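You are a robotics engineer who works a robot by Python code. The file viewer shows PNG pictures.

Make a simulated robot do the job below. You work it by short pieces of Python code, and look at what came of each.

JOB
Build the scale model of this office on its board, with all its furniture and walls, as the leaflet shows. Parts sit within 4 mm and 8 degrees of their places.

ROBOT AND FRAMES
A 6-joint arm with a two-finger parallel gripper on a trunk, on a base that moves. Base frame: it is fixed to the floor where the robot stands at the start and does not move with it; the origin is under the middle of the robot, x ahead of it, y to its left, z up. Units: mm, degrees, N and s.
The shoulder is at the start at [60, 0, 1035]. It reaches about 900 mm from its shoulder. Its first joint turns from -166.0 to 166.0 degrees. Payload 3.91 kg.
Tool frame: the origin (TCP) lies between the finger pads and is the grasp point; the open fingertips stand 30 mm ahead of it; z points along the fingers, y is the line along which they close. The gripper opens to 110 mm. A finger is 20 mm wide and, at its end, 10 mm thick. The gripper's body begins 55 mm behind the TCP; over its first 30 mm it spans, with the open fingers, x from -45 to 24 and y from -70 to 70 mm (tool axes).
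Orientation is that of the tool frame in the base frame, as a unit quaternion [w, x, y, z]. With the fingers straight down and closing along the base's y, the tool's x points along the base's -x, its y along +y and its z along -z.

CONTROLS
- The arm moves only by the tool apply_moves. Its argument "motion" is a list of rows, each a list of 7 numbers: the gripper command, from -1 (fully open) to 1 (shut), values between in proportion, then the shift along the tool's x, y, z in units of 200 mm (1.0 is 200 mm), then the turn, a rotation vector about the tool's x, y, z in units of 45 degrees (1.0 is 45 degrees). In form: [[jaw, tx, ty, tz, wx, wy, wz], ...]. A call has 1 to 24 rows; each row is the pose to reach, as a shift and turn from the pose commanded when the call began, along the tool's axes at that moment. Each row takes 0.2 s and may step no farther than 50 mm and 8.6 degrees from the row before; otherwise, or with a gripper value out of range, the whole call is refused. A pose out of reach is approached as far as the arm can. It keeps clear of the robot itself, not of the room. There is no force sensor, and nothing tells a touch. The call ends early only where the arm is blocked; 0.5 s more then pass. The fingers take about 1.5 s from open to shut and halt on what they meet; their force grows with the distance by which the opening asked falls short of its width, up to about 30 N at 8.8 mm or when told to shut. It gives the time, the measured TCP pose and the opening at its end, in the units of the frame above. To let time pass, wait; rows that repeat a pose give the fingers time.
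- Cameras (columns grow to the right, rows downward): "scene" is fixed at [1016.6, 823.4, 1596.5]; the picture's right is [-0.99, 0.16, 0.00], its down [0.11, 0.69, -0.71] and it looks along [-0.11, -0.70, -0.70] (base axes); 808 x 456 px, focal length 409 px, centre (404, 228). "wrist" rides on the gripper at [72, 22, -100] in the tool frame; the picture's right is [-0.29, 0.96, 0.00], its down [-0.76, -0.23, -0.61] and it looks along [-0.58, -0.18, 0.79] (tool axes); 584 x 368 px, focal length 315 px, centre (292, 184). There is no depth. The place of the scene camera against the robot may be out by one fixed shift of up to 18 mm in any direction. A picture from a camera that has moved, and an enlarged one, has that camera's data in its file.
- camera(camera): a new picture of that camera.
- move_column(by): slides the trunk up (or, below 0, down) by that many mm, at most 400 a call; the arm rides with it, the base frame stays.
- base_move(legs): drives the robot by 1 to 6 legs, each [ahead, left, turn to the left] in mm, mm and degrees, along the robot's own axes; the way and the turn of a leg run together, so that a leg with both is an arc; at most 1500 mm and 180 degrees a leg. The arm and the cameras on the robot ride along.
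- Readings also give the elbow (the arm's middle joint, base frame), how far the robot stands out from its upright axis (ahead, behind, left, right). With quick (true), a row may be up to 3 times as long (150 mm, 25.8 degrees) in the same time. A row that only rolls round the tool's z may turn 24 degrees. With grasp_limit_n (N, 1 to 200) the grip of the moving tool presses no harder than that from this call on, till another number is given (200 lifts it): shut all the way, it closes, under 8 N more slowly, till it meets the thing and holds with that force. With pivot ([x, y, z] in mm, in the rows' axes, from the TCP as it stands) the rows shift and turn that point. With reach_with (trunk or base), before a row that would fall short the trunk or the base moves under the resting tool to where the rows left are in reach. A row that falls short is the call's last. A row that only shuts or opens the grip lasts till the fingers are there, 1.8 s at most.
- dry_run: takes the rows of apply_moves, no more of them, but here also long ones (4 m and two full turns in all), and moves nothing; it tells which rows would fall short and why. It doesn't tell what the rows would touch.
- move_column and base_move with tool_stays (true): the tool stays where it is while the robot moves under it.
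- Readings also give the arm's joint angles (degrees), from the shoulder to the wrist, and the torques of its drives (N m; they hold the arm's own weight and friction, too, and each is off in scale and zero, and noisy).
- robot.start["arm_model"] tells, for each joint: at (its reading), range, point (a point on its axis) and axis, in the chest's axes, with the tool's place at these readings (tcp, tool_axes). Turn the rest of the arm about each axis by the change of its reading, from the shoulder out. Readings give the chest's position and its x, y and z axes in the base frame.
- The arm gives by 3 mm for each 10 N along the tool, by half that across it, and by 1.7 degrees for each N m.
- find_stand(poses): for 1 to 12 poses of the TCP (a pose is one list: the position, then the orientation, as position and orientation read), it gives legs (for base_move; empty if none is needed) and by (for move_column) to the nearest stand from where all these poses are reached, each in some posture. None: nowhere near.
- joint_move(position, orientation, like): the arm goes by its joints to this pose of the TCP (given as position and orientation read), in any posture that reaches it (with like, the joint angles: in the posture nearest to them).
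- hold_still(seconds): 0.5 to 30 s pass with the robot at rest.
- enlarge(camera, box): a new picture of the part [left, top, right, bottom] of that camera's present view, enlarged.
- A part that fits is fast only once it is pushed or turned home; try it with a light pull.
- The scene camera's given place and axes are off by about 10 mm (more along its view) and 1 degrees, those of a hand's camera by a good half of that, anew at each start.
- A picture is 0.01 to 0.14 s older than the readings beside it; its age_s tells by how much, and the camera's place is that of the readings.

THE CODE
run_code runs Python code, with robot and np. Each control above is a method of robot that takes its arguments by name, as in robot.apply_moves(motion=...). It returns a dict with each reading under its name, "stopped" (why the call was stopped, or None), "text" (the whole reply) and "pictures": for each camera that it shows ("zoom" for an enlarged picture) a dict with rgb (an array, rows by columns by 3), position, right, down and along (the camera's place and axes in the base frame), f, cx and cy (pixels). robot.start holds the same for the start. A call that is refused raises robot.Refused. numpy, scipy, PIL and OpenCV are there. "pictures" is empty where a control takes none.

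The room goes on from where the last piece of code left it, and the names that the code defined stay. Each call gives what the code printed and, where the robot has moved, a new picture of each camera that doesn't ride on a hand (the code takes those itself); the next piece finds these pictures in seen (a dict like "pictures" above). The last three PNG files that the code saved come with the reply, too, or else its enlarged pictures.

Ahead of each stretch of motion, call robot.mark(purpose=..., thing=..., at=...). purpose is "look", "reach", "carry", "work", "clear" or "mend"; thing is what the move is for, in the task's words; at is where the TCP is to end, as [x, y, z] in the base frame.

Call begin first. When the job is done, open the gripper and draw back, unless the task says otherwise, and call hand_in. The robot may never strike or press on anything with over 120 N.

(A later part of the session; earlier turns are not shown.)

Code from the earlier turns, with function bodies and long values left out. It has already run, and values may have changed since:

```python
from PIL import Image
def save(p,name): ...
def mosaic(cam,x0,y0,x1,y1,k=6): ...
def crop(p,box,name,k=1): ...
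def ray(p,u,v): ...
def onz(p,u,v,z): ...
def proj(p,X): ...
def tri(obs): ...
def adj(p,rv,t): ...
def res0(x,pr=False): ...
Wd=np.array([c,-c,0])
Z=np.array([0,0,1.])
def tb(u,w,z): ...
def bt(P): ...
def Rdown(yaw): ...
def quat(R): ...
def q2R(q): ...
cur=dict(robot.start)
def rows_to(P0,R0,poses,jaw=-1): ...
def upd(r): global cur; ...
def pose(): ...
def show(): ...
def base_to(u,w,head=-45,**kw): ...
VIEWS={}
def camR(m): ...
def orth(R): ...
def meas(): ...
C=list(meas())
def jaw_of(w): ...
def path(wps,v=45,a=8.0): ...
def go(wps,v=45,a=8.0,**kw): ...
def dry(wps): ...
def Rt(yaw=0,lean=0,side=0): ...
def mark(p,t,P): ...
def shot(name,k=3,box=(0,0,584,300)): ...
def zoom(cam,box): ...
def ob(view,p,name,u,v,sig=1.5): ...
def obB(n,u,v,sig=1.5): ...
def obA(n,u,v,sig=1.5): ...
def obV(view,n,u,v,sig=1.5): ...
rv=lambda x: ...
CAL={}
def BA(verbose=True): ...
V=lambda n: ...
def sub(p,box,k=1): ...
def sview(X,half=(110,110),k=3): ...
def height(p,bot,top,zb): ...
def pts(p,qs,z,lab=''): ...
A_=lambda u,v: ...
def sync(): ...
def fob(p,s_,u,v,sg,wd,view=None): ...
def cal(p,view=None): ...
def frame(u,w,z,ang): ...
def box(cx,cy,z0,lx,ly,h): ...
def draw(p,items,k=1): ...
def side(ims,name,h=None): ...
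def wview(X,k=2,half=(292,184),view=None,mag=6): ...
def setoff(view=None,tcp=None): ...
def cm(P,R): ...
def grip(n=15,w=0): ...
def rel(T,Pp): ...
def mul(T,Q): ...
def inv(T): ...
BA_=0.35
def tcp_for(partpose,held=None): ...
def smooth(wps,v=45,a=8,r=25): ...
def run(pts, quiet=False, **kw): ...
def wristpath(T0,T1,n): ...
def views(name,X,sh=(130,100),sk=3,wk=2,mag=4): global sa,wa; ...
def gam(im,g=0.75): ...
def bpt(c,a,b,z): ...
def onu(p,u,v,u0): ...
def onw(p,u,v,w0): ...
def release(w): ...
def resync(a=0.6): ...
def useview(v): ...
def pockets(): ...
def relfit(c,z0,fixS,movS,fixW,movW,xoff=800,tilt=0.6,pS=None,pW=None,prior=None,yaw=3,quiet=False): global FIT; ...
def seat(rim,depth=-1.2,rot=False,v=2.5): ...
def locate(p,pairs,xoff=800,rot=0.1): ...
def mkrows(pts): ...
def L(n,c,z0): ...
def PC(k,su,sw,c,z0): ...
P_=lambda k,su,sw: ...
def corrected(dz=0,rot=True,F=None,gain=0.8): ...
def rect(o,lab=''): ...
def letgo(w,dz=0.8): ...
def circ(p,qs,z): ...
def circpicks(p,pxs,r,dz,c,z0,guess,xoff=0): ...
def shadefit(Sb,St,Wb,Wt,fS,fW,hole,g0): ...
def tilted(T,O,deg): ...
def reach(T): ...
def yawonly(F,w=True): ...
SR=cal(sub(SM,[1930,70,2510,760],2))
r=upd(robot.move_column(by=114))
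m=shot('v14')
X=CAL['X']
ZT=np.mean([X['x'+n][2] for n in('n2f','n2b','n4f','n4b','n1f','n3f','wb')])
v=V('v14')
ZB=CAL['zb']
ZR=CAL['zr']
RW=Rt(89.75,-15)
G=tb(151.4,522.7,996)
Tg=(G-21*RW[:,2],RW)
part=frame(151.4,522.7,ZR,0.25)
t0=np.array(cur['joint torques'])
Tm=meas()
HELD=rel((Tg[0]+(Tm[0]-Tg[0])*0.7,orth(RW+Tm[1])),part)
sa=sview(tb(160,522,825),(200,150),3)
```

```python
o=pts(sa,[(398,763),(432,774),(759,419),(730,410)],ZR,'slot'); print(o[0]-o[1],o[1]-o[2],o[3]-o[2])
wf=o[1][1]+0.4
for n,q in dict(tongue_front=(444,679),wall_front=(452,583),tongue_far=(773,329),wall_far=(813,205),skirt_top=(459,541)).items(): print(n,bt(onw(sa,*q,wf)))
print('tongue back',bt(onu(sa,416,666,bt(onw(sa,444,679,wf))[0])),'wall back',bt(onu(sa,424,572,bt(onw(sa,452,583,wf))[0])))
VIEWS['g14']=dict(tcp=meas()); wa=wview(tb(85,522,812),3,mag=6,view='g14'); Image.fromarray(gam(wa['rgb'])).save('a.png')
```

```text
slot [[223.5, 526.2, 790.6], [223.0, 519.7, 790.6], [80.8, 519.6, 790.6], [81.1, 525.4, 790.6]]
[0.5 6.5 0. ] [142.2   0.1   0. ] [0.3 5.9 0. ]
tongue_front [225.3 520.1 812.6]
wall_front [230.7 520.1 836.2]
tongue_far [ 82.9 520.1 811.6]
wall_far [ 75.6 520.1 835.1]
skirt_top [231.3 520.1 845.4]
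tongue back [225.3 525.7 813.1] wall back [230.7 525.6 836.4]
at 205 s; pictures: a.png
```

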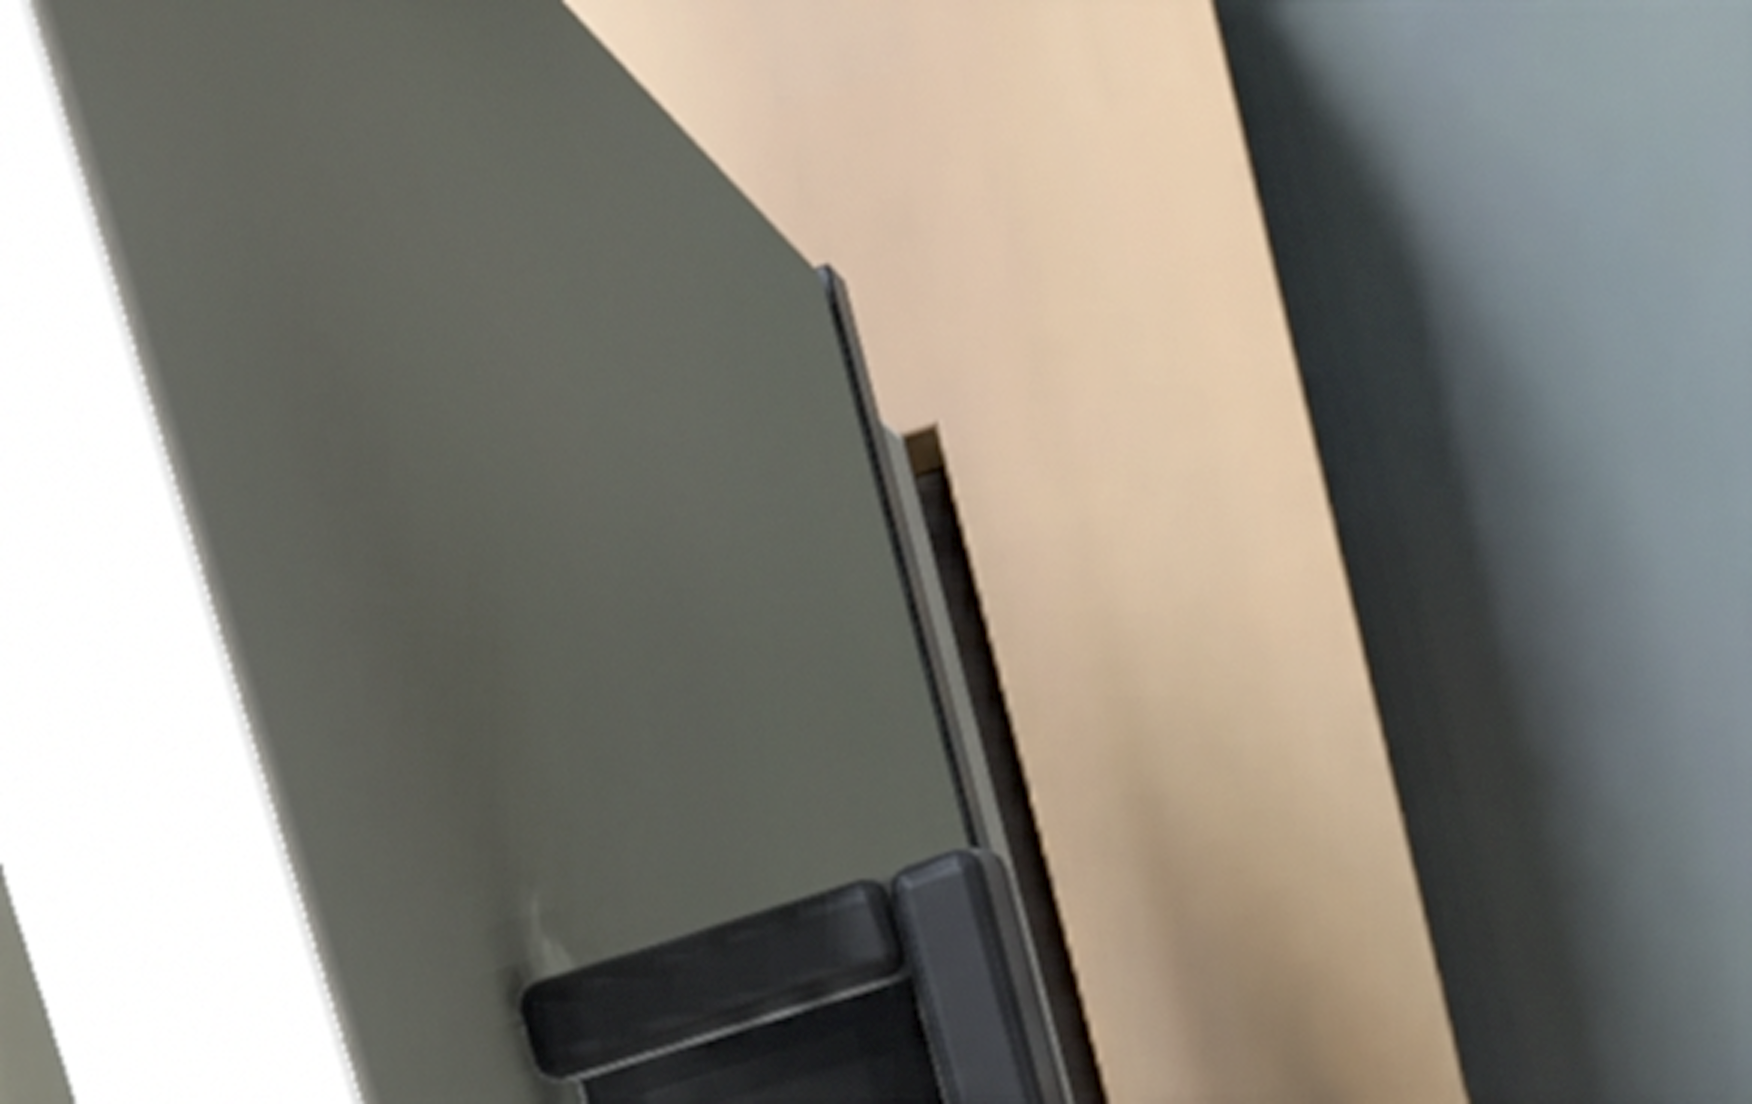

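```python
TG=23.5
HELD=(HELD[0]+HELD[1]@np.array([0,0,-TG]),HELD[1])     # origin now at the tongue's lower middle
def wallpose(u,w,z,tilt,ang=None,held=None):
    g=frame(u,w,z,BA_ if ang is None else ang); return tilted(tcp_for(g,held),g[0],tilt)
def mintilt(u,w,z,lim=691,**k):
    for t in np.arange(0,20,0.05):
        if reach(wallpose(u,w,z,t,**k))<=lim: return t
    return None
SL={'win':(438.6,878.9,142.,6.3),'mid':(559.7,879.4,77.,6.3),'last':(648.7,879.9,77.,6.3)}
for q in[(450,800,928),(446,862,925),(444,874,860),(442,878,800),(438.6,878.9,790),(438.6,878.9,780)]: print(q,mintilt(*q),mintilt(*q,lim=694))
resync()
wps=[wallpose(300,523,860,0)+(None,35),wallpose(400,600,928,0)+(None,35),wallpose(452,790,928,mintilt(452,790,928,680))+(None,35),wallpose(447,863,926,mintilt(447,863,926,688))+(None,25),
     wallpose(445,875,850,mintilt(445,875,850,690))+(None,25),wallpose(441,878.9,798,mintilt(441,878.9,798,692))+(None,13)]
print([np.round(bt(w[0])).tolist() for w in wps])
mark('carry','window wall',wps[-1][0])
go(smooth(wps,r=20))
TILT=mintilt(441,878.9,798,692)
VIEWS['h12']=dict(tcp=meas())
wa=wview(tb(385,878,795),2,mag=6,view='h12'); sa=sview(tb(490,878,800),(100,92),4)
side([gam(sa['rgb']),gam(wa['rgb'])],'a.png')
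```

```text
(450, 800, 928) 0.0 0.0
(446, 862, 925) 6.550000000000001 6.2
(444, 874, 860) 5.75 5.3500000000000005
(442, 878, 800) 4.800000000000001 4.4
(438.6, 878.9, 790) 4.75 4.4
(438.6, 878.9, 780) 4.6000000000000005 4.2
[[305.0, 523.0, 1109.0], [405.0, 600.0, 1177.0], [457.0, 790.0, 1177.0], [452.0, 832.0, 1173.0], [450.0, 850.0, 1098.0], [446.0, 858.0, 1046.0]]
t 211.7 TCP uwz [ 445.9  858.1 1044.6] width 5.3 base uw [539.4  96.3] -44.6 chest [ 538.7   99.2 1145.4] q [3.6, 76.8, 0.0, 10.7, -15.0, 87.0, -92.3] stopped None
  meas-cmd uwz [-0.6  0.7 -0.9] ang [0.02, -0.28, -0.04]
at 212 s; pictures: scene, a.png
```

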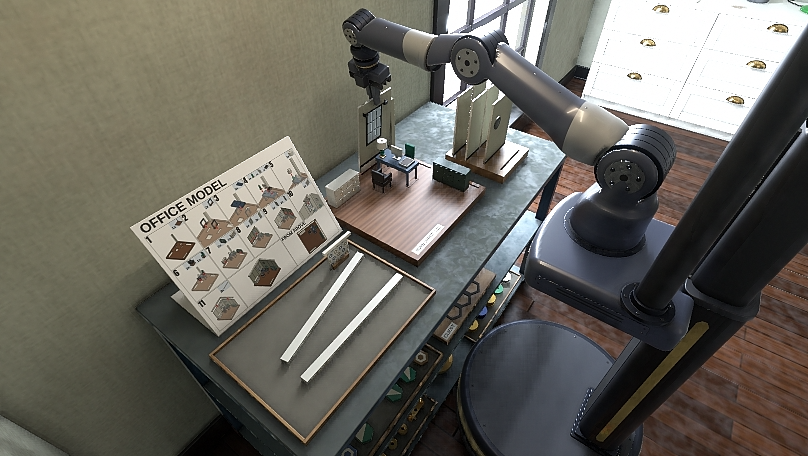

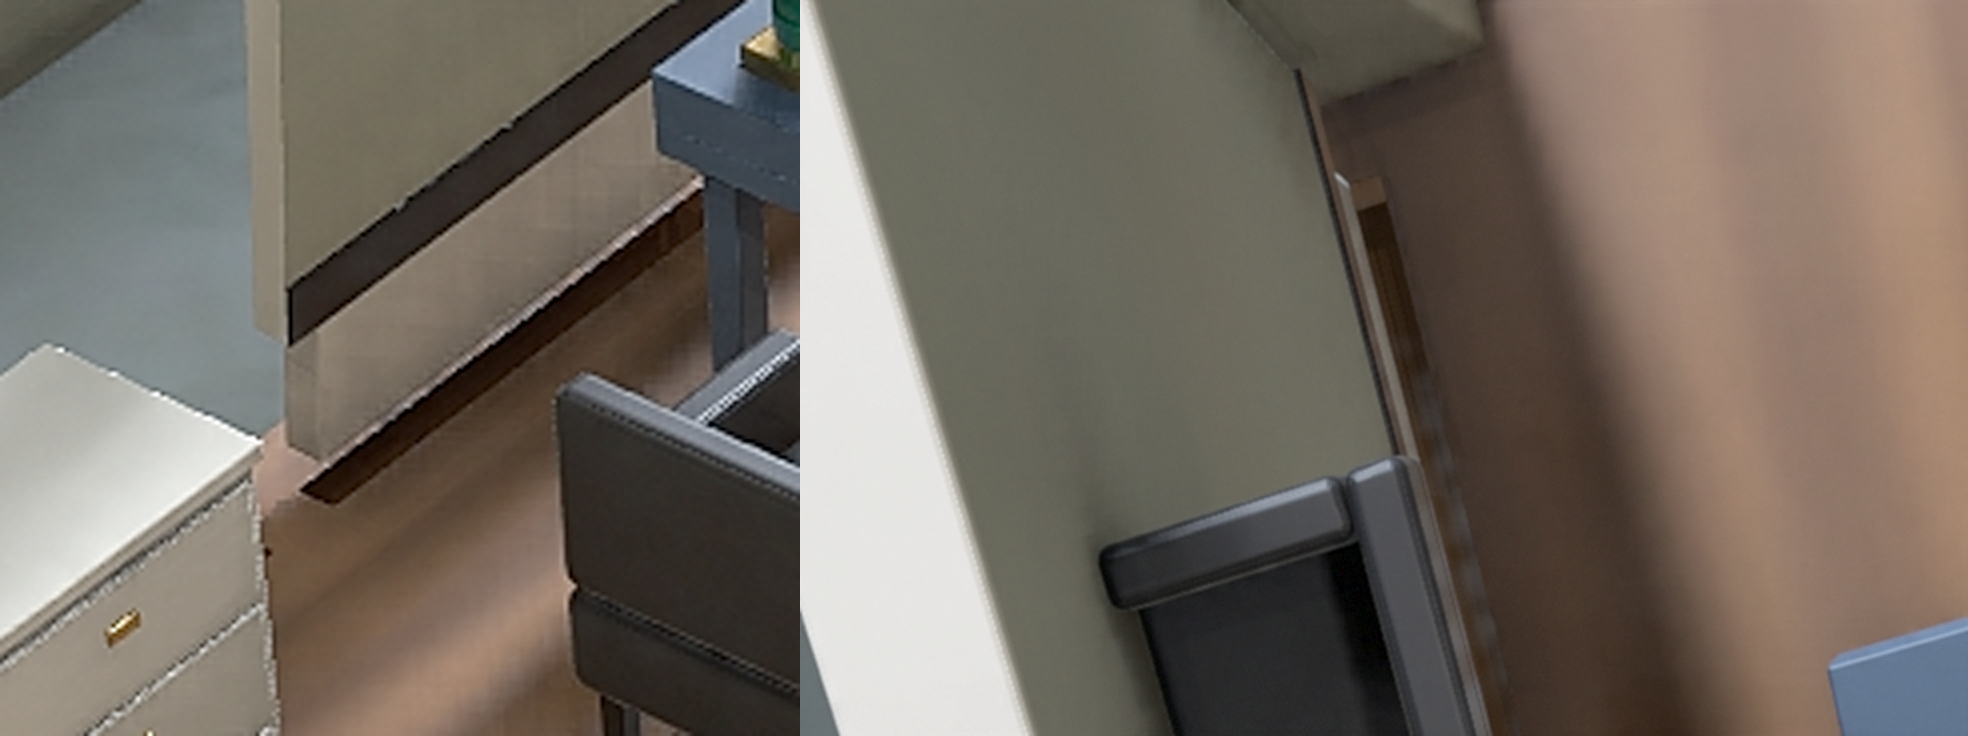

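```python
wa1=wa; wa2=wview(tb(475,877,795),2,mag=6,view='h12'); Image.fromarray(gam(wa2['rgb'],0.6)).save('a.png')
```

```text
at 212 s; pictures: a.png
```

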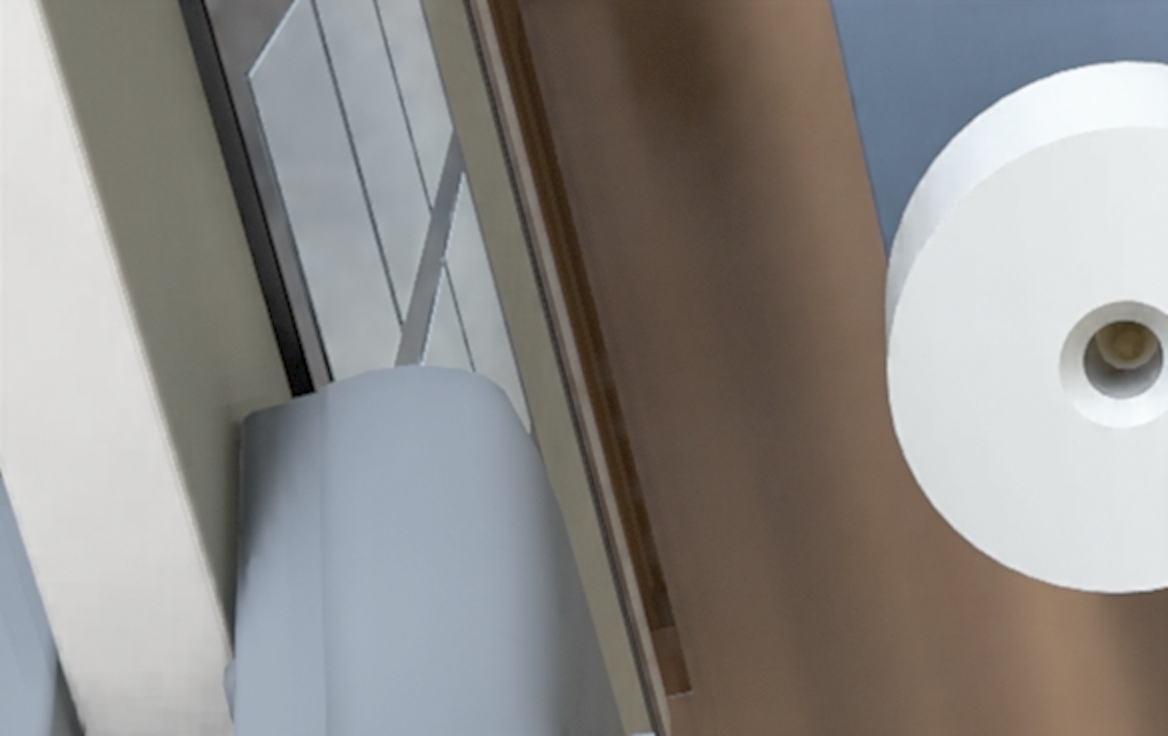

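```python
def conv(p,q,px,xoff=0): return (px[0]-p['cx']+q['cx']+xoff,px[1]-p['cy']+q['cy'])
a,b=71.0,3.15;e,g=70.5,2.75; Z0=ZB-TG; h=TG
relfit(SL['win'],Z0,[((a,b,h),(299,491)),((a,-b,h),(332,503)),(((-a,-b,h),(a,-b,h)),(703,222))],
 [((e,g,0),(286,448)),((e,-g,0),(320,459)),(((-e,-g,0),(e,-g,0)),(700,174)),((76.5,g,TG),(254,328))],
 [((-a,-b,h),(1382,176)),((a,-b,h),conv(wa2,wa1,(692,691),800))],
 [((-e,-g,0),(1350,184)),(((-e,-g,0),(e,-g,0)),conv(wa2,wa1,(668,695),800)),(((-e,-g,0),(e,-g,0)),conv(wa2,wa1,(489,8),800))],pW=wa1,tilt=(20,0.6),prior=[(3,-TILT,0.3)]); print(TILT)
```

```text
offset uwz [-0.02, 1.51, 30.03] +- [0.18, 0.16, 0.47] rot(u,w,z) [-4.55, -0.28, 0.08] +- [0.3, 0.27, 0.11]
scene shift [ 0.6  0.2 -0.4] wrist shift [-2.   0.3  3.3] res [-2.1, -1.7, -0.6, 0.8, 0.9, 1.2, -1.8, -0.2, 1.5, -0.1, 0.6, 0.1, -0.1, -0.7, 0.5, 0.2, -0.1, 0.4, -1.0, 0.5]
4.65
at 212 s; pictures: none, as the robot has not moved
```

```python
go([corrected(TG+1.6,False,gain=0.8)+(None,2.5)])
VIEWS['h12b']=dict(tcp=meas())
def wallviews(name,u0,u1,us,w=878,z=792):
    global wa,wa1,wa2,sa
    VIEWS[name]=dict(tcp=meas())
    wa1=wview(tb(u0,w-2,z),4,half=(75,92),mag=6,view=name); wa2=wview(tb(u1,w-2,z),4,half=(75,92),mag=6,view=name); sa=sview(tb(us,w,z+5),(70,73),5)
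    side([gam(sa['rgb']),gam(wa1['rgb'],0.6),gam(wa2['rgb'],0.6)],'a.png'); print('widths',sa['rgb'].shape[1],wa1['rgb'].shape[1],wa2['rgb'].shape[1])
wallviews('h12b',375,500,497)
```

```text
t 212.5 TCP uwz [ 445.6  858.4 1039.7] width 5.3 base uw [539.4  96.3] -44.6 chest [ 538.8   99.3 1145.3] q [3.6, 76.7, 0.0, 11.7, -15.0, 86.1, -92.1] stopped None
  meas-cmd uwz [-0.2  1.1 -1.3] ang [0.06, -0.23, -0.03]
widths 700 600 600
at 213 s; pictures: scene, a.png
```

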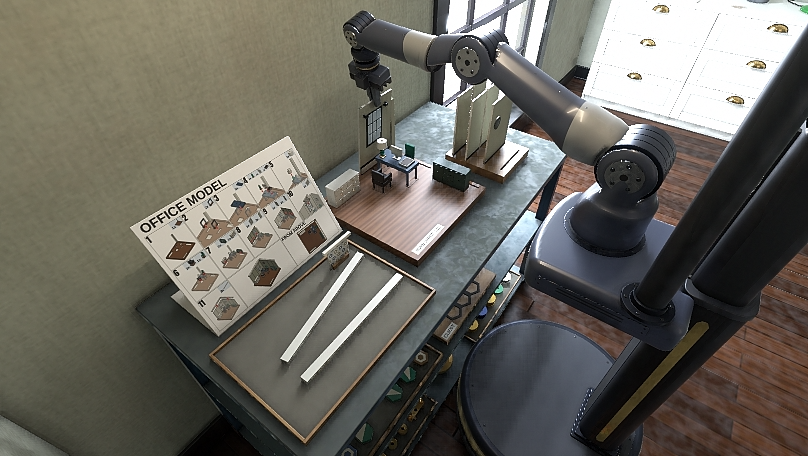

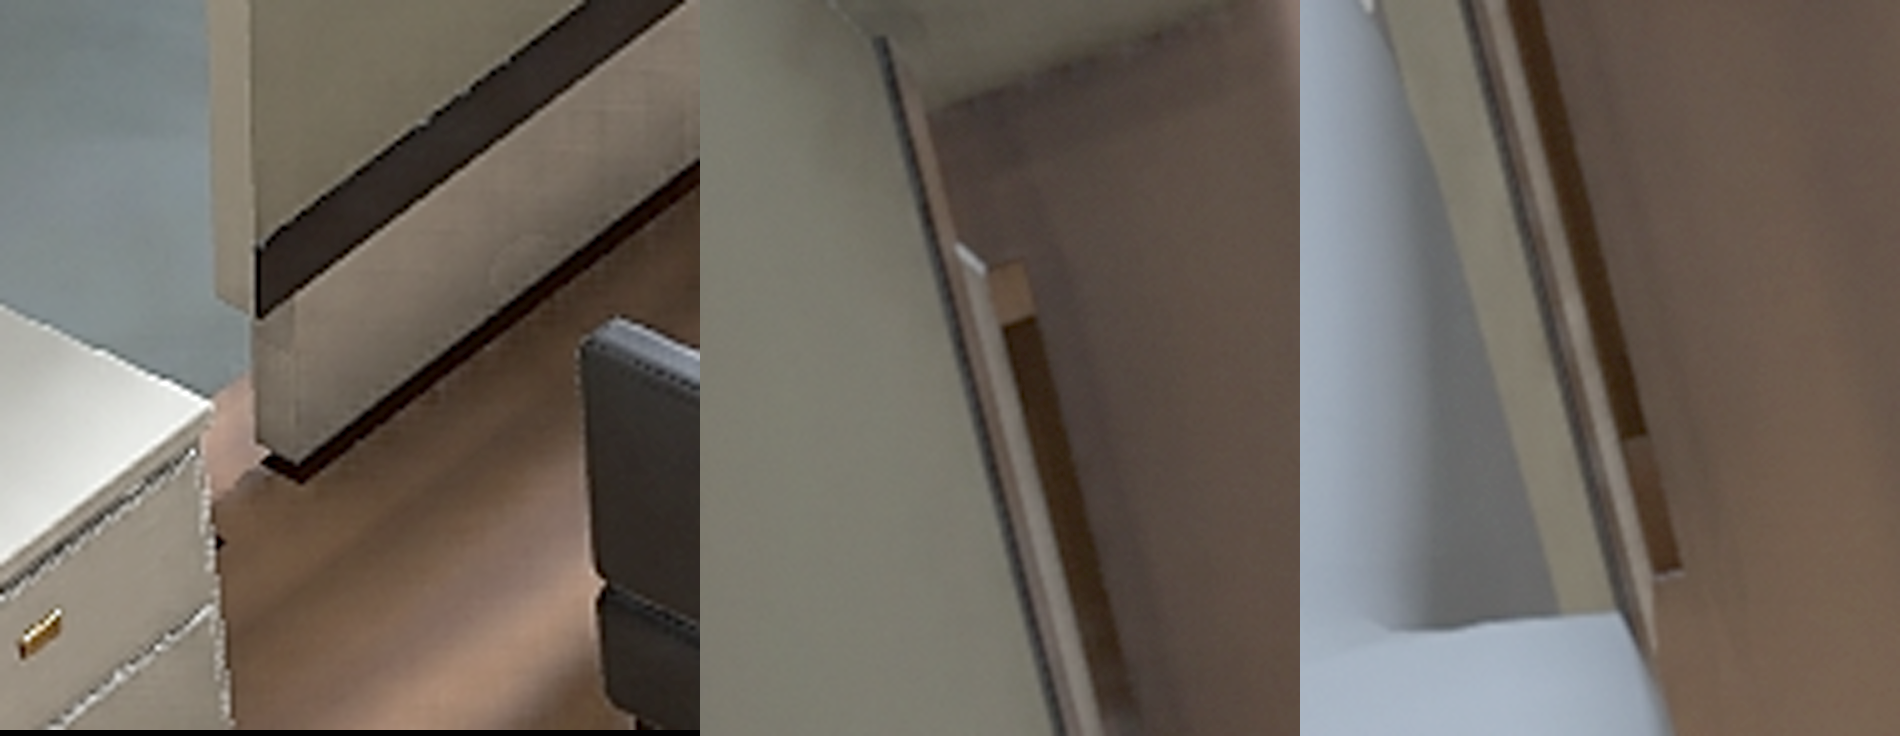

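```python
def wfit(key,fS,mS,f1,m1,f2,m2,tilt,prior=(),x1=700,x2=1300,z0=None):
    cv=lambda L_:[(m_,conv(wa2,wa1,(px[0]-x2,px[1]),x1)) for m_,px in L_]
    return relfit(SL[key],Z0 if z0 is None else z0,fS,mS,f1+cv(f2),m1+cv(m2),pW=wa1,xoff=x1,tilt=tilt,prior=list(prior))
FL=lambda:((-a,-b,h),(a,-b,h)); ML=lambda:((-e,-g,0),(e,-g,0))
wfit('win',[((a,b,h),(260,465)),((a,-b,h),(303,486)),(FL(),(698,183))],[((e,g,0),(253,444)),((e,-g,0),(296,462)),(ML(),(698,160))],
 [((-a,-b,h),(1026,259)),(FL(),(1140,730))],[((-e,-g,0),(987,274)),(ML(),(1102,730))],
 [((a,-b,h),(1683,572)),(FL(),(1535,2))],[(ML(),(1652,575)),(ML(),(1503,2))],(20,0.6),[(3,-TILT,0.3)])
t0=np.array(cur['joint torques'])
mark('work','window wall',corrected(0,False)[0])
go([corrected(TG+1.0,False,gain=0.9)+(None,2.5),corrected(TG-1.5,False,gain=0.9)+(None,1.3)]); print(np.round(np.array(cur['joint torques'])-t0,2).tolist())
wallviews('h12c',375,500,497)
```

```text
offset uwz [-0.17, 0.97, 25.65] +- [0.17, 0.14, 0.47] rot(u,w,z) [-4.63, -0.06, 0.06] +- [0.3, 0.34, 0.1]
scene shift [ 0.7  0.6 -0.1] wrist shift [-3.1  0.7  3.1] res [-1.2, -0.2, -0.5, -0.5, 1.2, 1.4, -0.7, -0.3, 0.7, -0.1, -1.0, -0.3, 0.8, -0.4, 0.4, 0.8, -0.2, 0.3, 0.3, -0.6, 0.2]
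t 213.5 TCP uwz [ 447.   855.6 1035.7] width 5.3 base uw [539.4  96.3] -44.6 chest [ 538.8   99.3 1145.3] q [3.6, 76.0, 0.0, 13.8, -15.1, 84.7, -91.7] stopped None
  meas-cmd uwz [ 0.5  0.2 -1.7] ang [-0.03, -0.23, -0.09]
[0.1, 0.37, -0.03, 0.08, 0.02, 0.05, -0.02]
widths 700 600 600
at 213 s; pictures: scene, a.png
```

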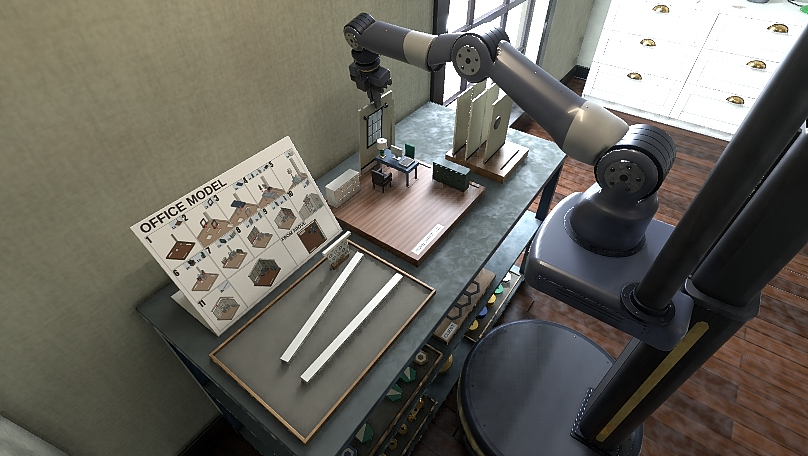

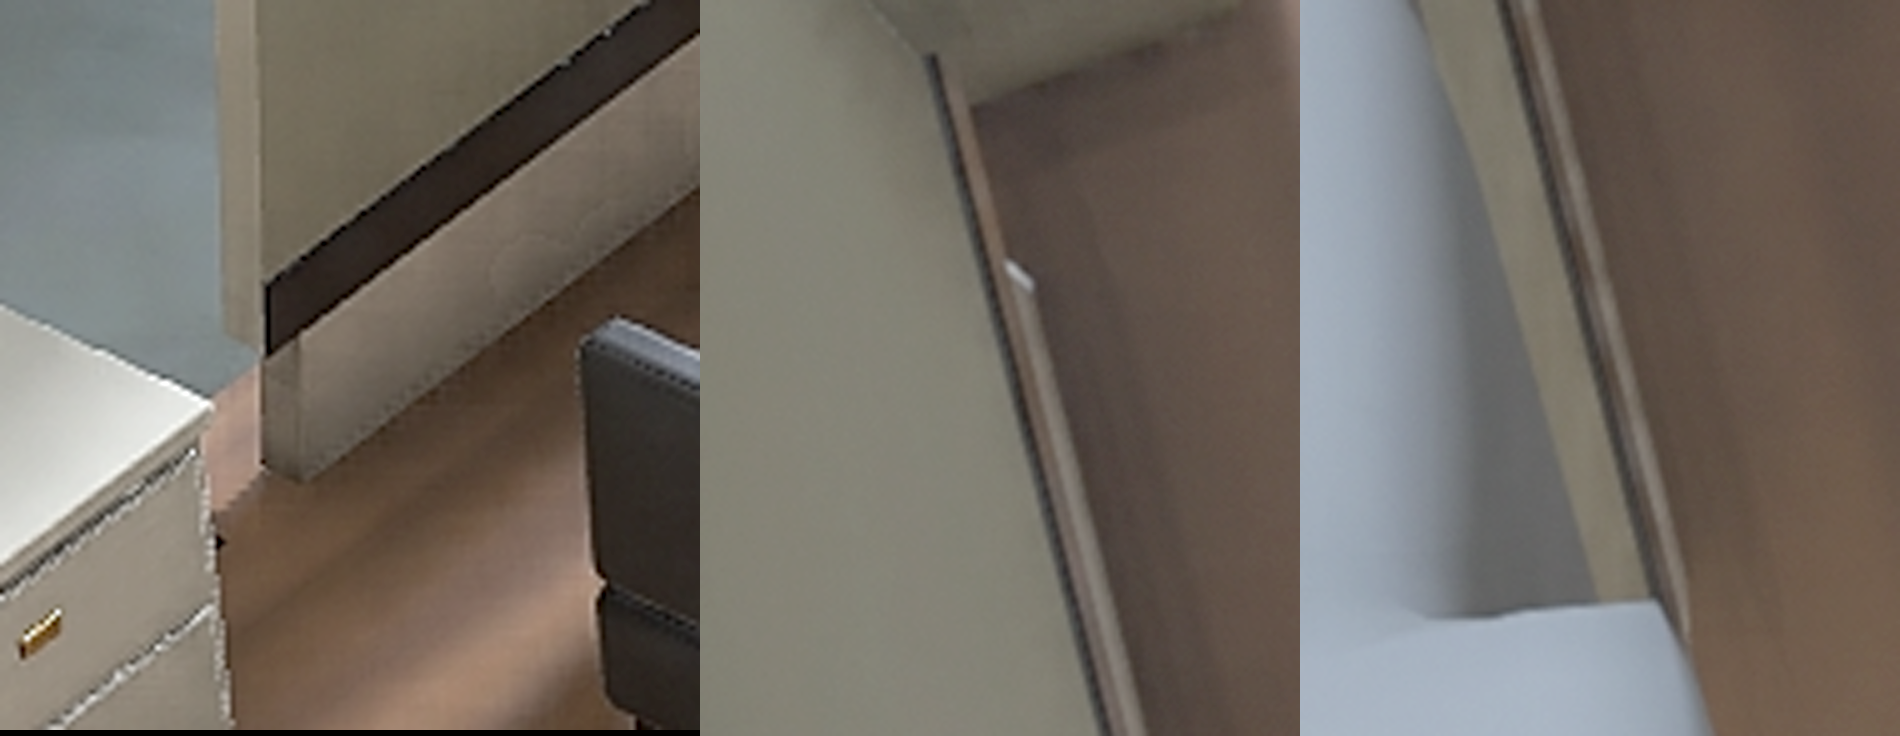

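```python
M=tb(438.6,878.9,ZB); print(reach(meas()),reach(C))
T1=tilted((C[0]-Z*7+Wd*0.5,C[1]),M,-0.5); print(reach(T1))
t0=np.array(cur['joint torques'])
go([T1+(None,2.0)]); print(np.round(np.array(cur['joint torques'])-t0,2).tolist())
wallviews('h12d',375,500,497)
```

```text
687.6403863492857 687.7943572713259
691.2420592678142
t 214.6 TCP uwz [ 443.8  859.  1031. ] width 5.3 base uw [539.4  96.3] -44.6 chest [ 538.8   99.1 1145.4] q [3.7, 78.1, 0.0, 10.4, -14.8, 86.5, -92.3] stopped None
  meas-cmd uwz [-2.6 -0.2  0.3] ang [-0.02, -0.11, -0.15]
[0.58, 1.34, 0.14, 0.23, 0.14, 0.1, -0.05]
widths 700 600 600
at 215 s; pictures: scene, a.png
```

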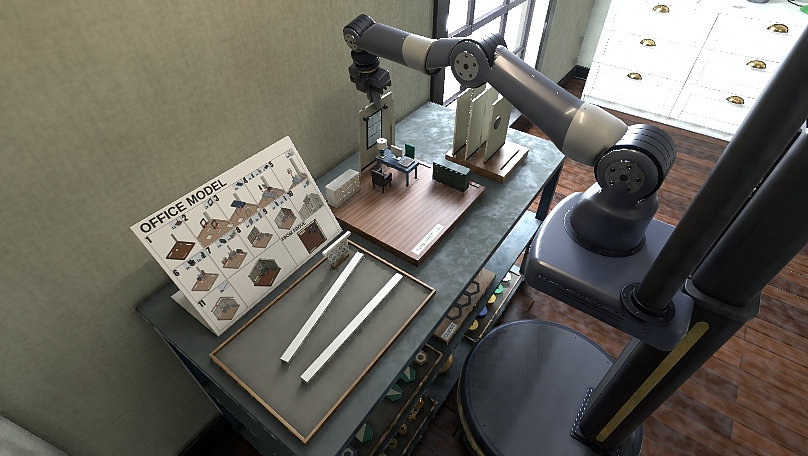

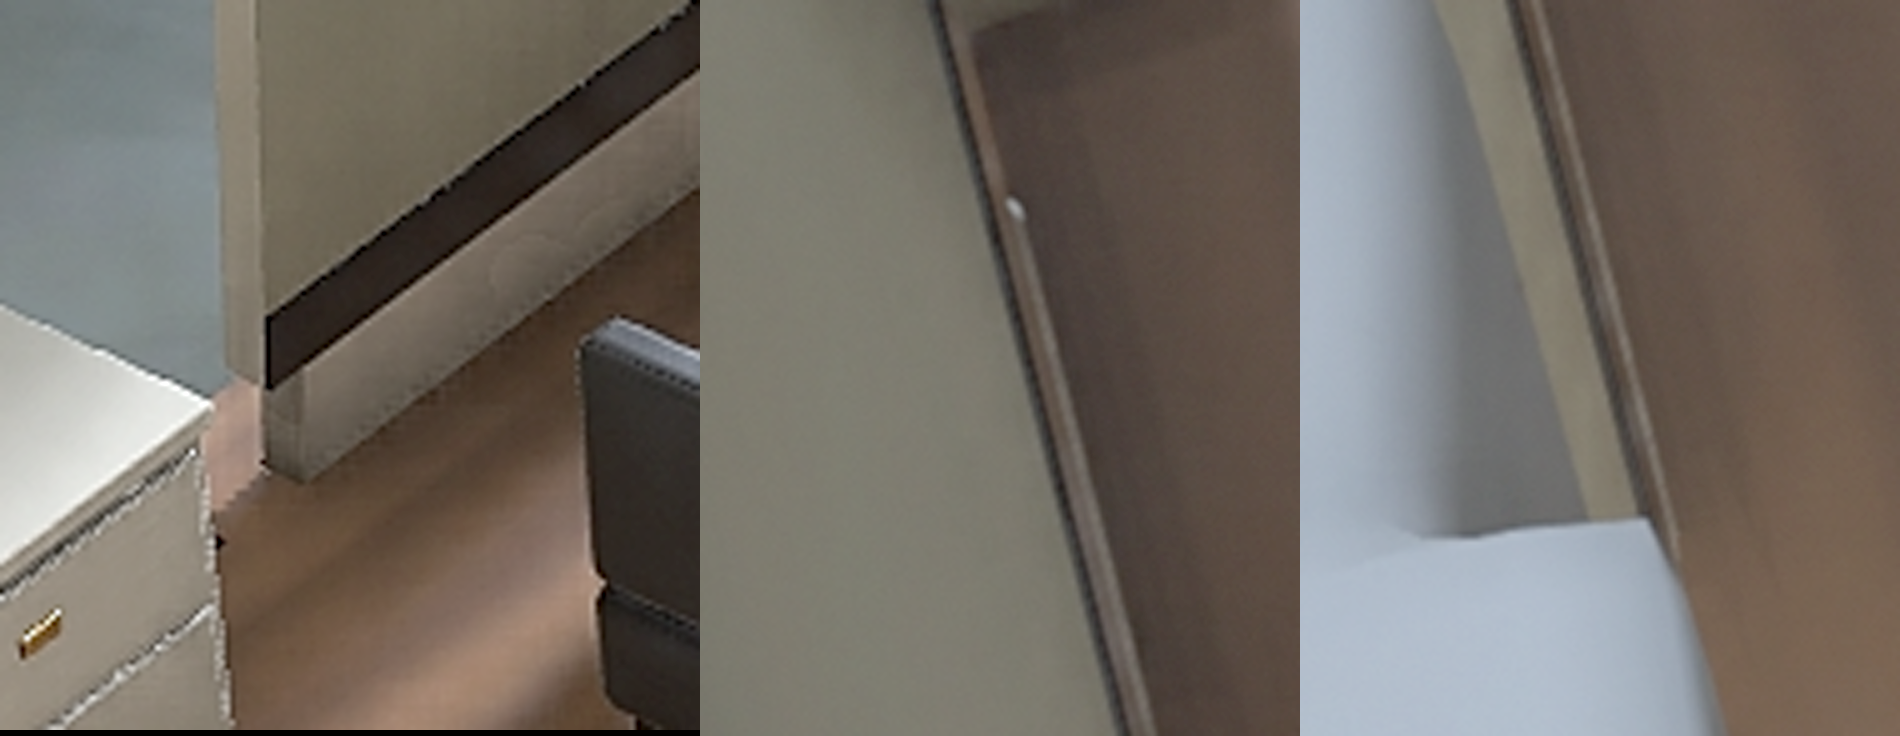

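```python
def cagepath(key,zfin,wfin,lim=692,n=6,wd=13):
    resync(0.3); G0=C[0]+21*C[1][:,2]; g0=bt(G0); out=[]
    for s_ in np.linspace(0,1,n+1)[1:]:
        Gn=tb(g0[0],g0[1]+(wfin-g0[1])*s_,g0[2]+(zfin-g0[2])*min(1,s_*1.15)**1.3); T=(C[0]+Gn-G0,C[1])
        for t in np.arange(0,15,0.05):
            if reach(tilted(T,Gn,t))<=lim: break
        out.append(tilted(T,Gn,t)+(wd,6))
    print('from',g0,'extra tilt',t); return out
mark('work','window wall',tb(444,875,1016))
release(13)
sa=sview(tb(497,878,797),(70,73),3); i0=gam(sa['rgb'])
t0=np.array(cur['joint torques'])
go(cagepath('win',995.0,878.9)); print(np.round(np.array(cur['joint torques'])-t0,2).tolist())
sa=sview(tb(497,878,797),(70,73),3); sb_=sview(tb(440,878,975),(200,146),2)
side([i0,gam(sa['rgb']),gam(sb_['rgb'])],'a.png')
```

```text
width 13.1
from [ 438.9  860.1 1009.2] extra tilt 4.3500000000000005
t 217.0 TCP uwz [ 444.1  877.1 1014.7] width 13.1 base uw [539.4  96.3] -44.6 chest [ 538.7   99.2 1145.3] q [3.8, 79.7, 0.0, 10.1, -14.7, 81.0, -90.8] stopped None
  meas-cmd uwz [-0.3  0.9 -0.7] ang [-0.03, -0.04, -0.13]
[0.27, 0.37, -0.08, -0.67, 0.11, 0.01, -0.06]
at 217 s; pictures: scene, a.png
```

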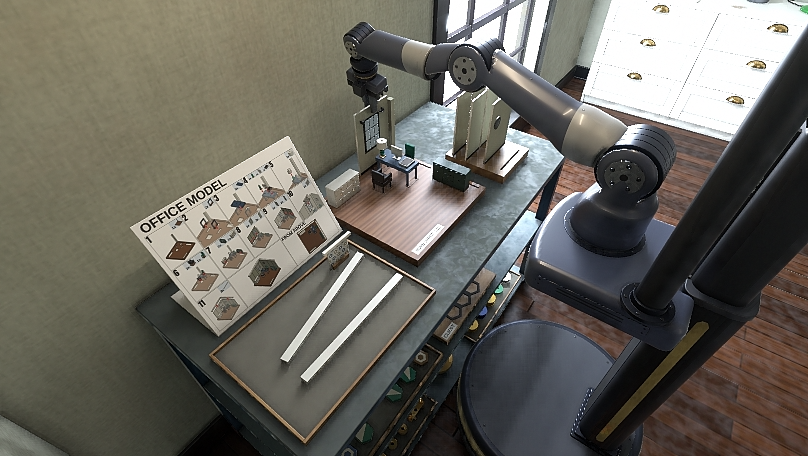

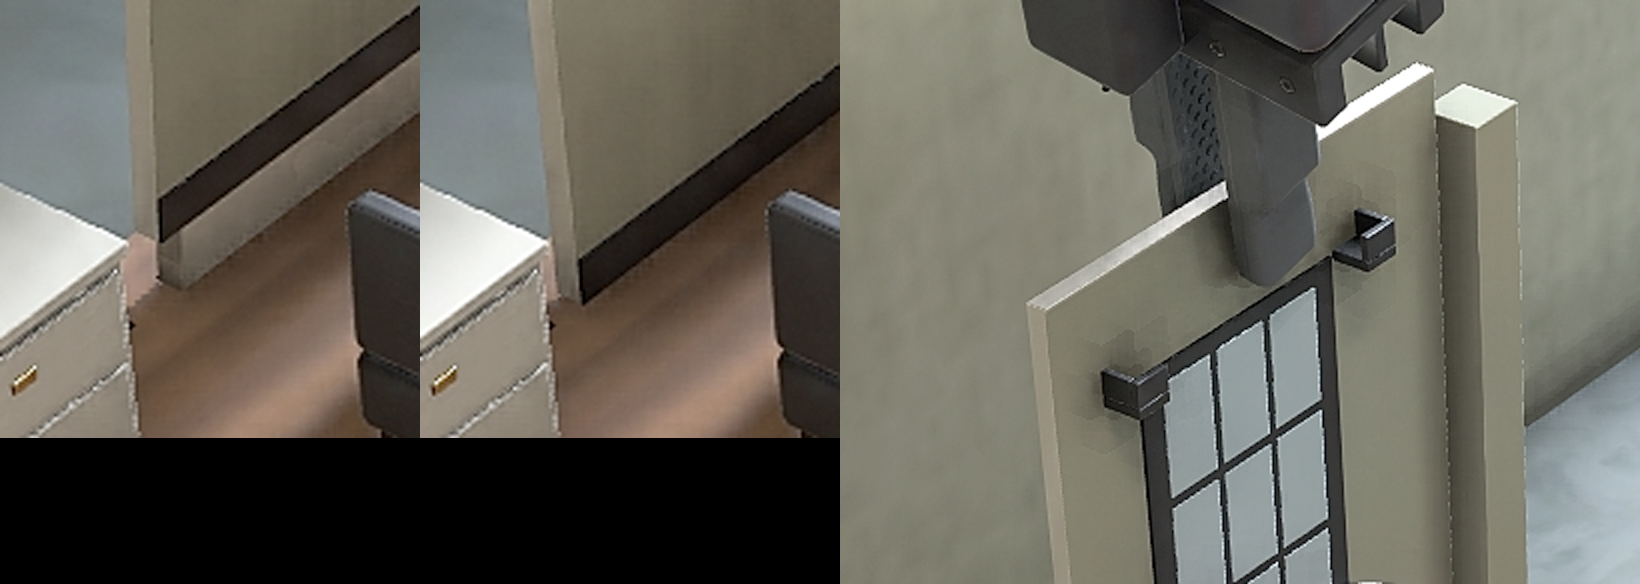

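```python
ZW=ZB+214.3
pts(sb_,[(1027-840,302),(1047-840,309),(1434-840,70)],ZW,'window wall top')
mark('clear','window wall',C[0]+Z*40)
release(28); resync()
RN=Rt(89.8,-8); G=tb(201.2,692.3,996); Tg=(G-21*RN[:,2],RN)
p1=C[0]+Z*36+tb(0,-7,0)
mark('reach','narrow wall',Tg[0])
go(smooth([(p1,C[1],28,14),(tb(380,790,1075),Rt(90,-12,-4) if False else C[1],24),(Tg[0]-RN[:,2]*60,RN,24),(Tg[0]-RN[:,2]*36,RN,24,12)],r=20),a=8.5)
views('v15',tb(200,692,1003),(200,146),2,wk=2,mag=1.3)
Image.fromarray(wa['rgb']).save('a.png')
sb_=sview(tb(440,878,975),(200,146),2); save(sb_,'b.png')
```

```text
window wall top [[513.6, 882.4, 1004.0], [513.4, 876.3, 1004.0], [361.4, 875.9, 1004.0]]
width 28.0
t 221.3 TCP uwz [ 209.2  691.8 1054.2] width 24.2 base uw [539.4  96.3] -44.6 chest [ 538.1   98.7 1145.3] q [29.6, 57.8, 0.0, 45.6, -7.4, 72.7, -117.2] stopped None
  meas-cmd uwz [ 0.3 -0.7  2.4] ang [0.05, -0.05, -0.09]
at 221 s; pictures: scene, a.png, b.png
```

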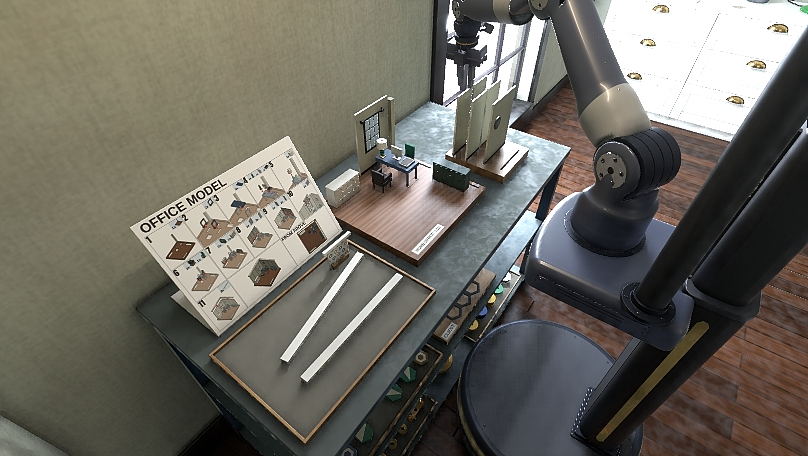

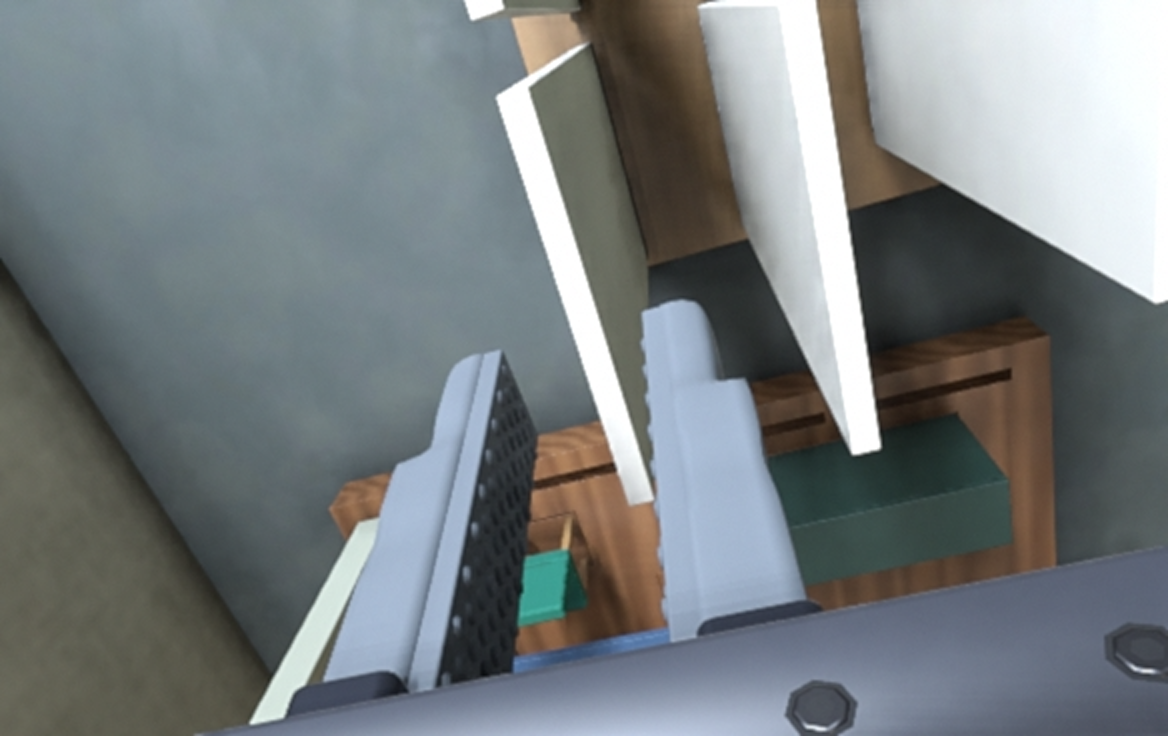

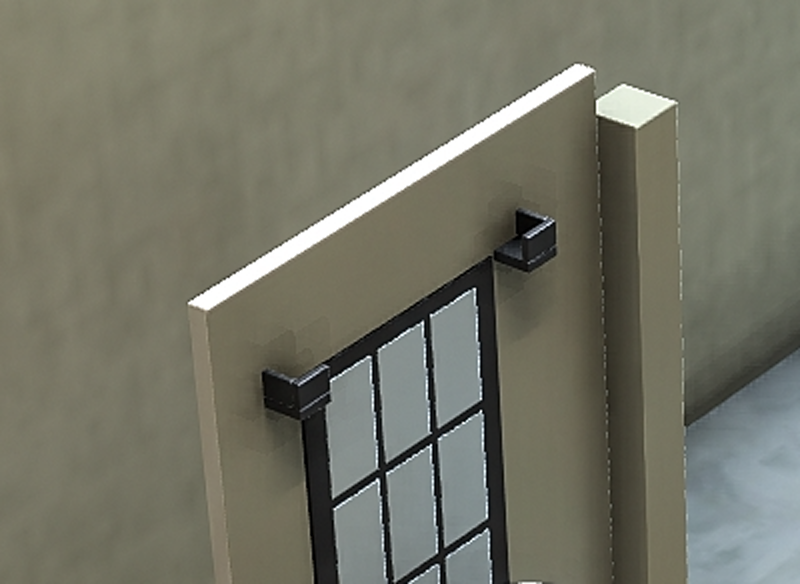

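```python
X=CAL['X']
Tl=locate(wa,[(X['xn3f'],(530,86)),(X['xn3f']+Wd*5.7,(497,96)),(tb(245,695.4,ZT),(628,505)),(tb(245,689.7,ZT),(654,501)),(X['xn4f'],(503,11))],xoff=0)
resync(); C[0]=(C[0]+Tl[0])/2
def pickwall(u,w,R,name,back=21):
    global HELD
    G=tb(u,w,996); Tg=(G-back*R[:,2],R)
    mark('reach',name,Tg[0])
    go([(Tg[0]-R[:,2]*12,R,20,12),(Tg[0],R,20,6)])
    grip(30); Tm=meas()
    HELD=rel((Tg[0]+(Tm[0]-Tg[0])*0.7,orth(R+Tm[1])),frame(u,w,ZR-TG,0.2))
pickwall(201.3,692.4,RN,'narrow wall')
resync()
q=SL['mid']; TILT=mintilt(q[0]+3,q[1],798,691.5); print(TILT)
wps=[(C[0]+Z*26,C[1],None,7),(C[0]+Z*50,C[1],None,14),wallpose(310,692,880,0)+(None,35),wallpose(560,700,890,0)+(None,42),wallpose(568,800,885,mintilt(568,800,885,680))+(None,35),wallpose(567,876,876,mintilt(567,876,876,688))+(None,25),
     wallpose(565,879,830,mintilt(565,879,830,690))+(None,18),wallpose(q[0]+3,q[1],798,TILT)+(None,11)]
mark('carry','narrow wall',wps[-1][0])
go(smooth(wps,r=12))
def wallviews(name,u0,u1,us,w=878,z=792,zs=None):
    global wa,wa1,wa2,sa
    VIEWS[name]=dict(tcp=meas())
    wa1=wview(tb(u0,w-2,z),4,half=(75,92),mag=6,view=name); wa2=wview(tb(u1,w-2,z),4,half=(75,92),mag=6,view=name); sa=sview(tb(us,w,zs or z+5),(70,73),5)
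    side([gam(sa['rgb']),gam(wa1['rgb'],0.6),gam(wa2['rgb'],0.6)],'a.png'); print('widths',sa['rgb'].shape[1],wa1['rgb'].shape[1],wa2['rgb'].shape[1])
wallviews('h13',522,592,515)
sb_=sview(tb(540,870,930),(200,228),2); save(sb_,'b.png')
```

```text
located TCP [ 209.4  691.9 1054.1] shift [-0.   0.3 -0.7] res [-1.9, 0.7, 0.4, 0.8, 1.3, 0.6, -0.5, -1.2, 0.2, -2.1]
t 222.7 TCP uwz [ 203.9  693.2 1016.3] width 20.0 base uw [539.4  96.3] -44.6 chest [ 539.    98.8 1145.3] q [30.0, 61.0, 0.0, 46.3, -7.5, 69.0, -117.1] stopped None
  meas-cmd uwz [ 0.   0.4 -0.9] ang [0.18, 0.04, -0.08]
width 4.7 None
5.1000000000000005
t 231.5 TCP uwz [ 566.6  855.5 1045.6] width 4.7 base uw [539.4  96.3] -44.6 chest [ 538.6   99.5 1146.8] q [-4.4, 74.8, 0.0, 13.7, -8.4, 87.0, -84.4] stopped None
  meas-cmd uwz [ 2.3 -2.1 -0.6] ang [-0.16, 0.03, -0.03]
widths 700 600 600
at 231 s; pictures: scene, a.png, b.png
```

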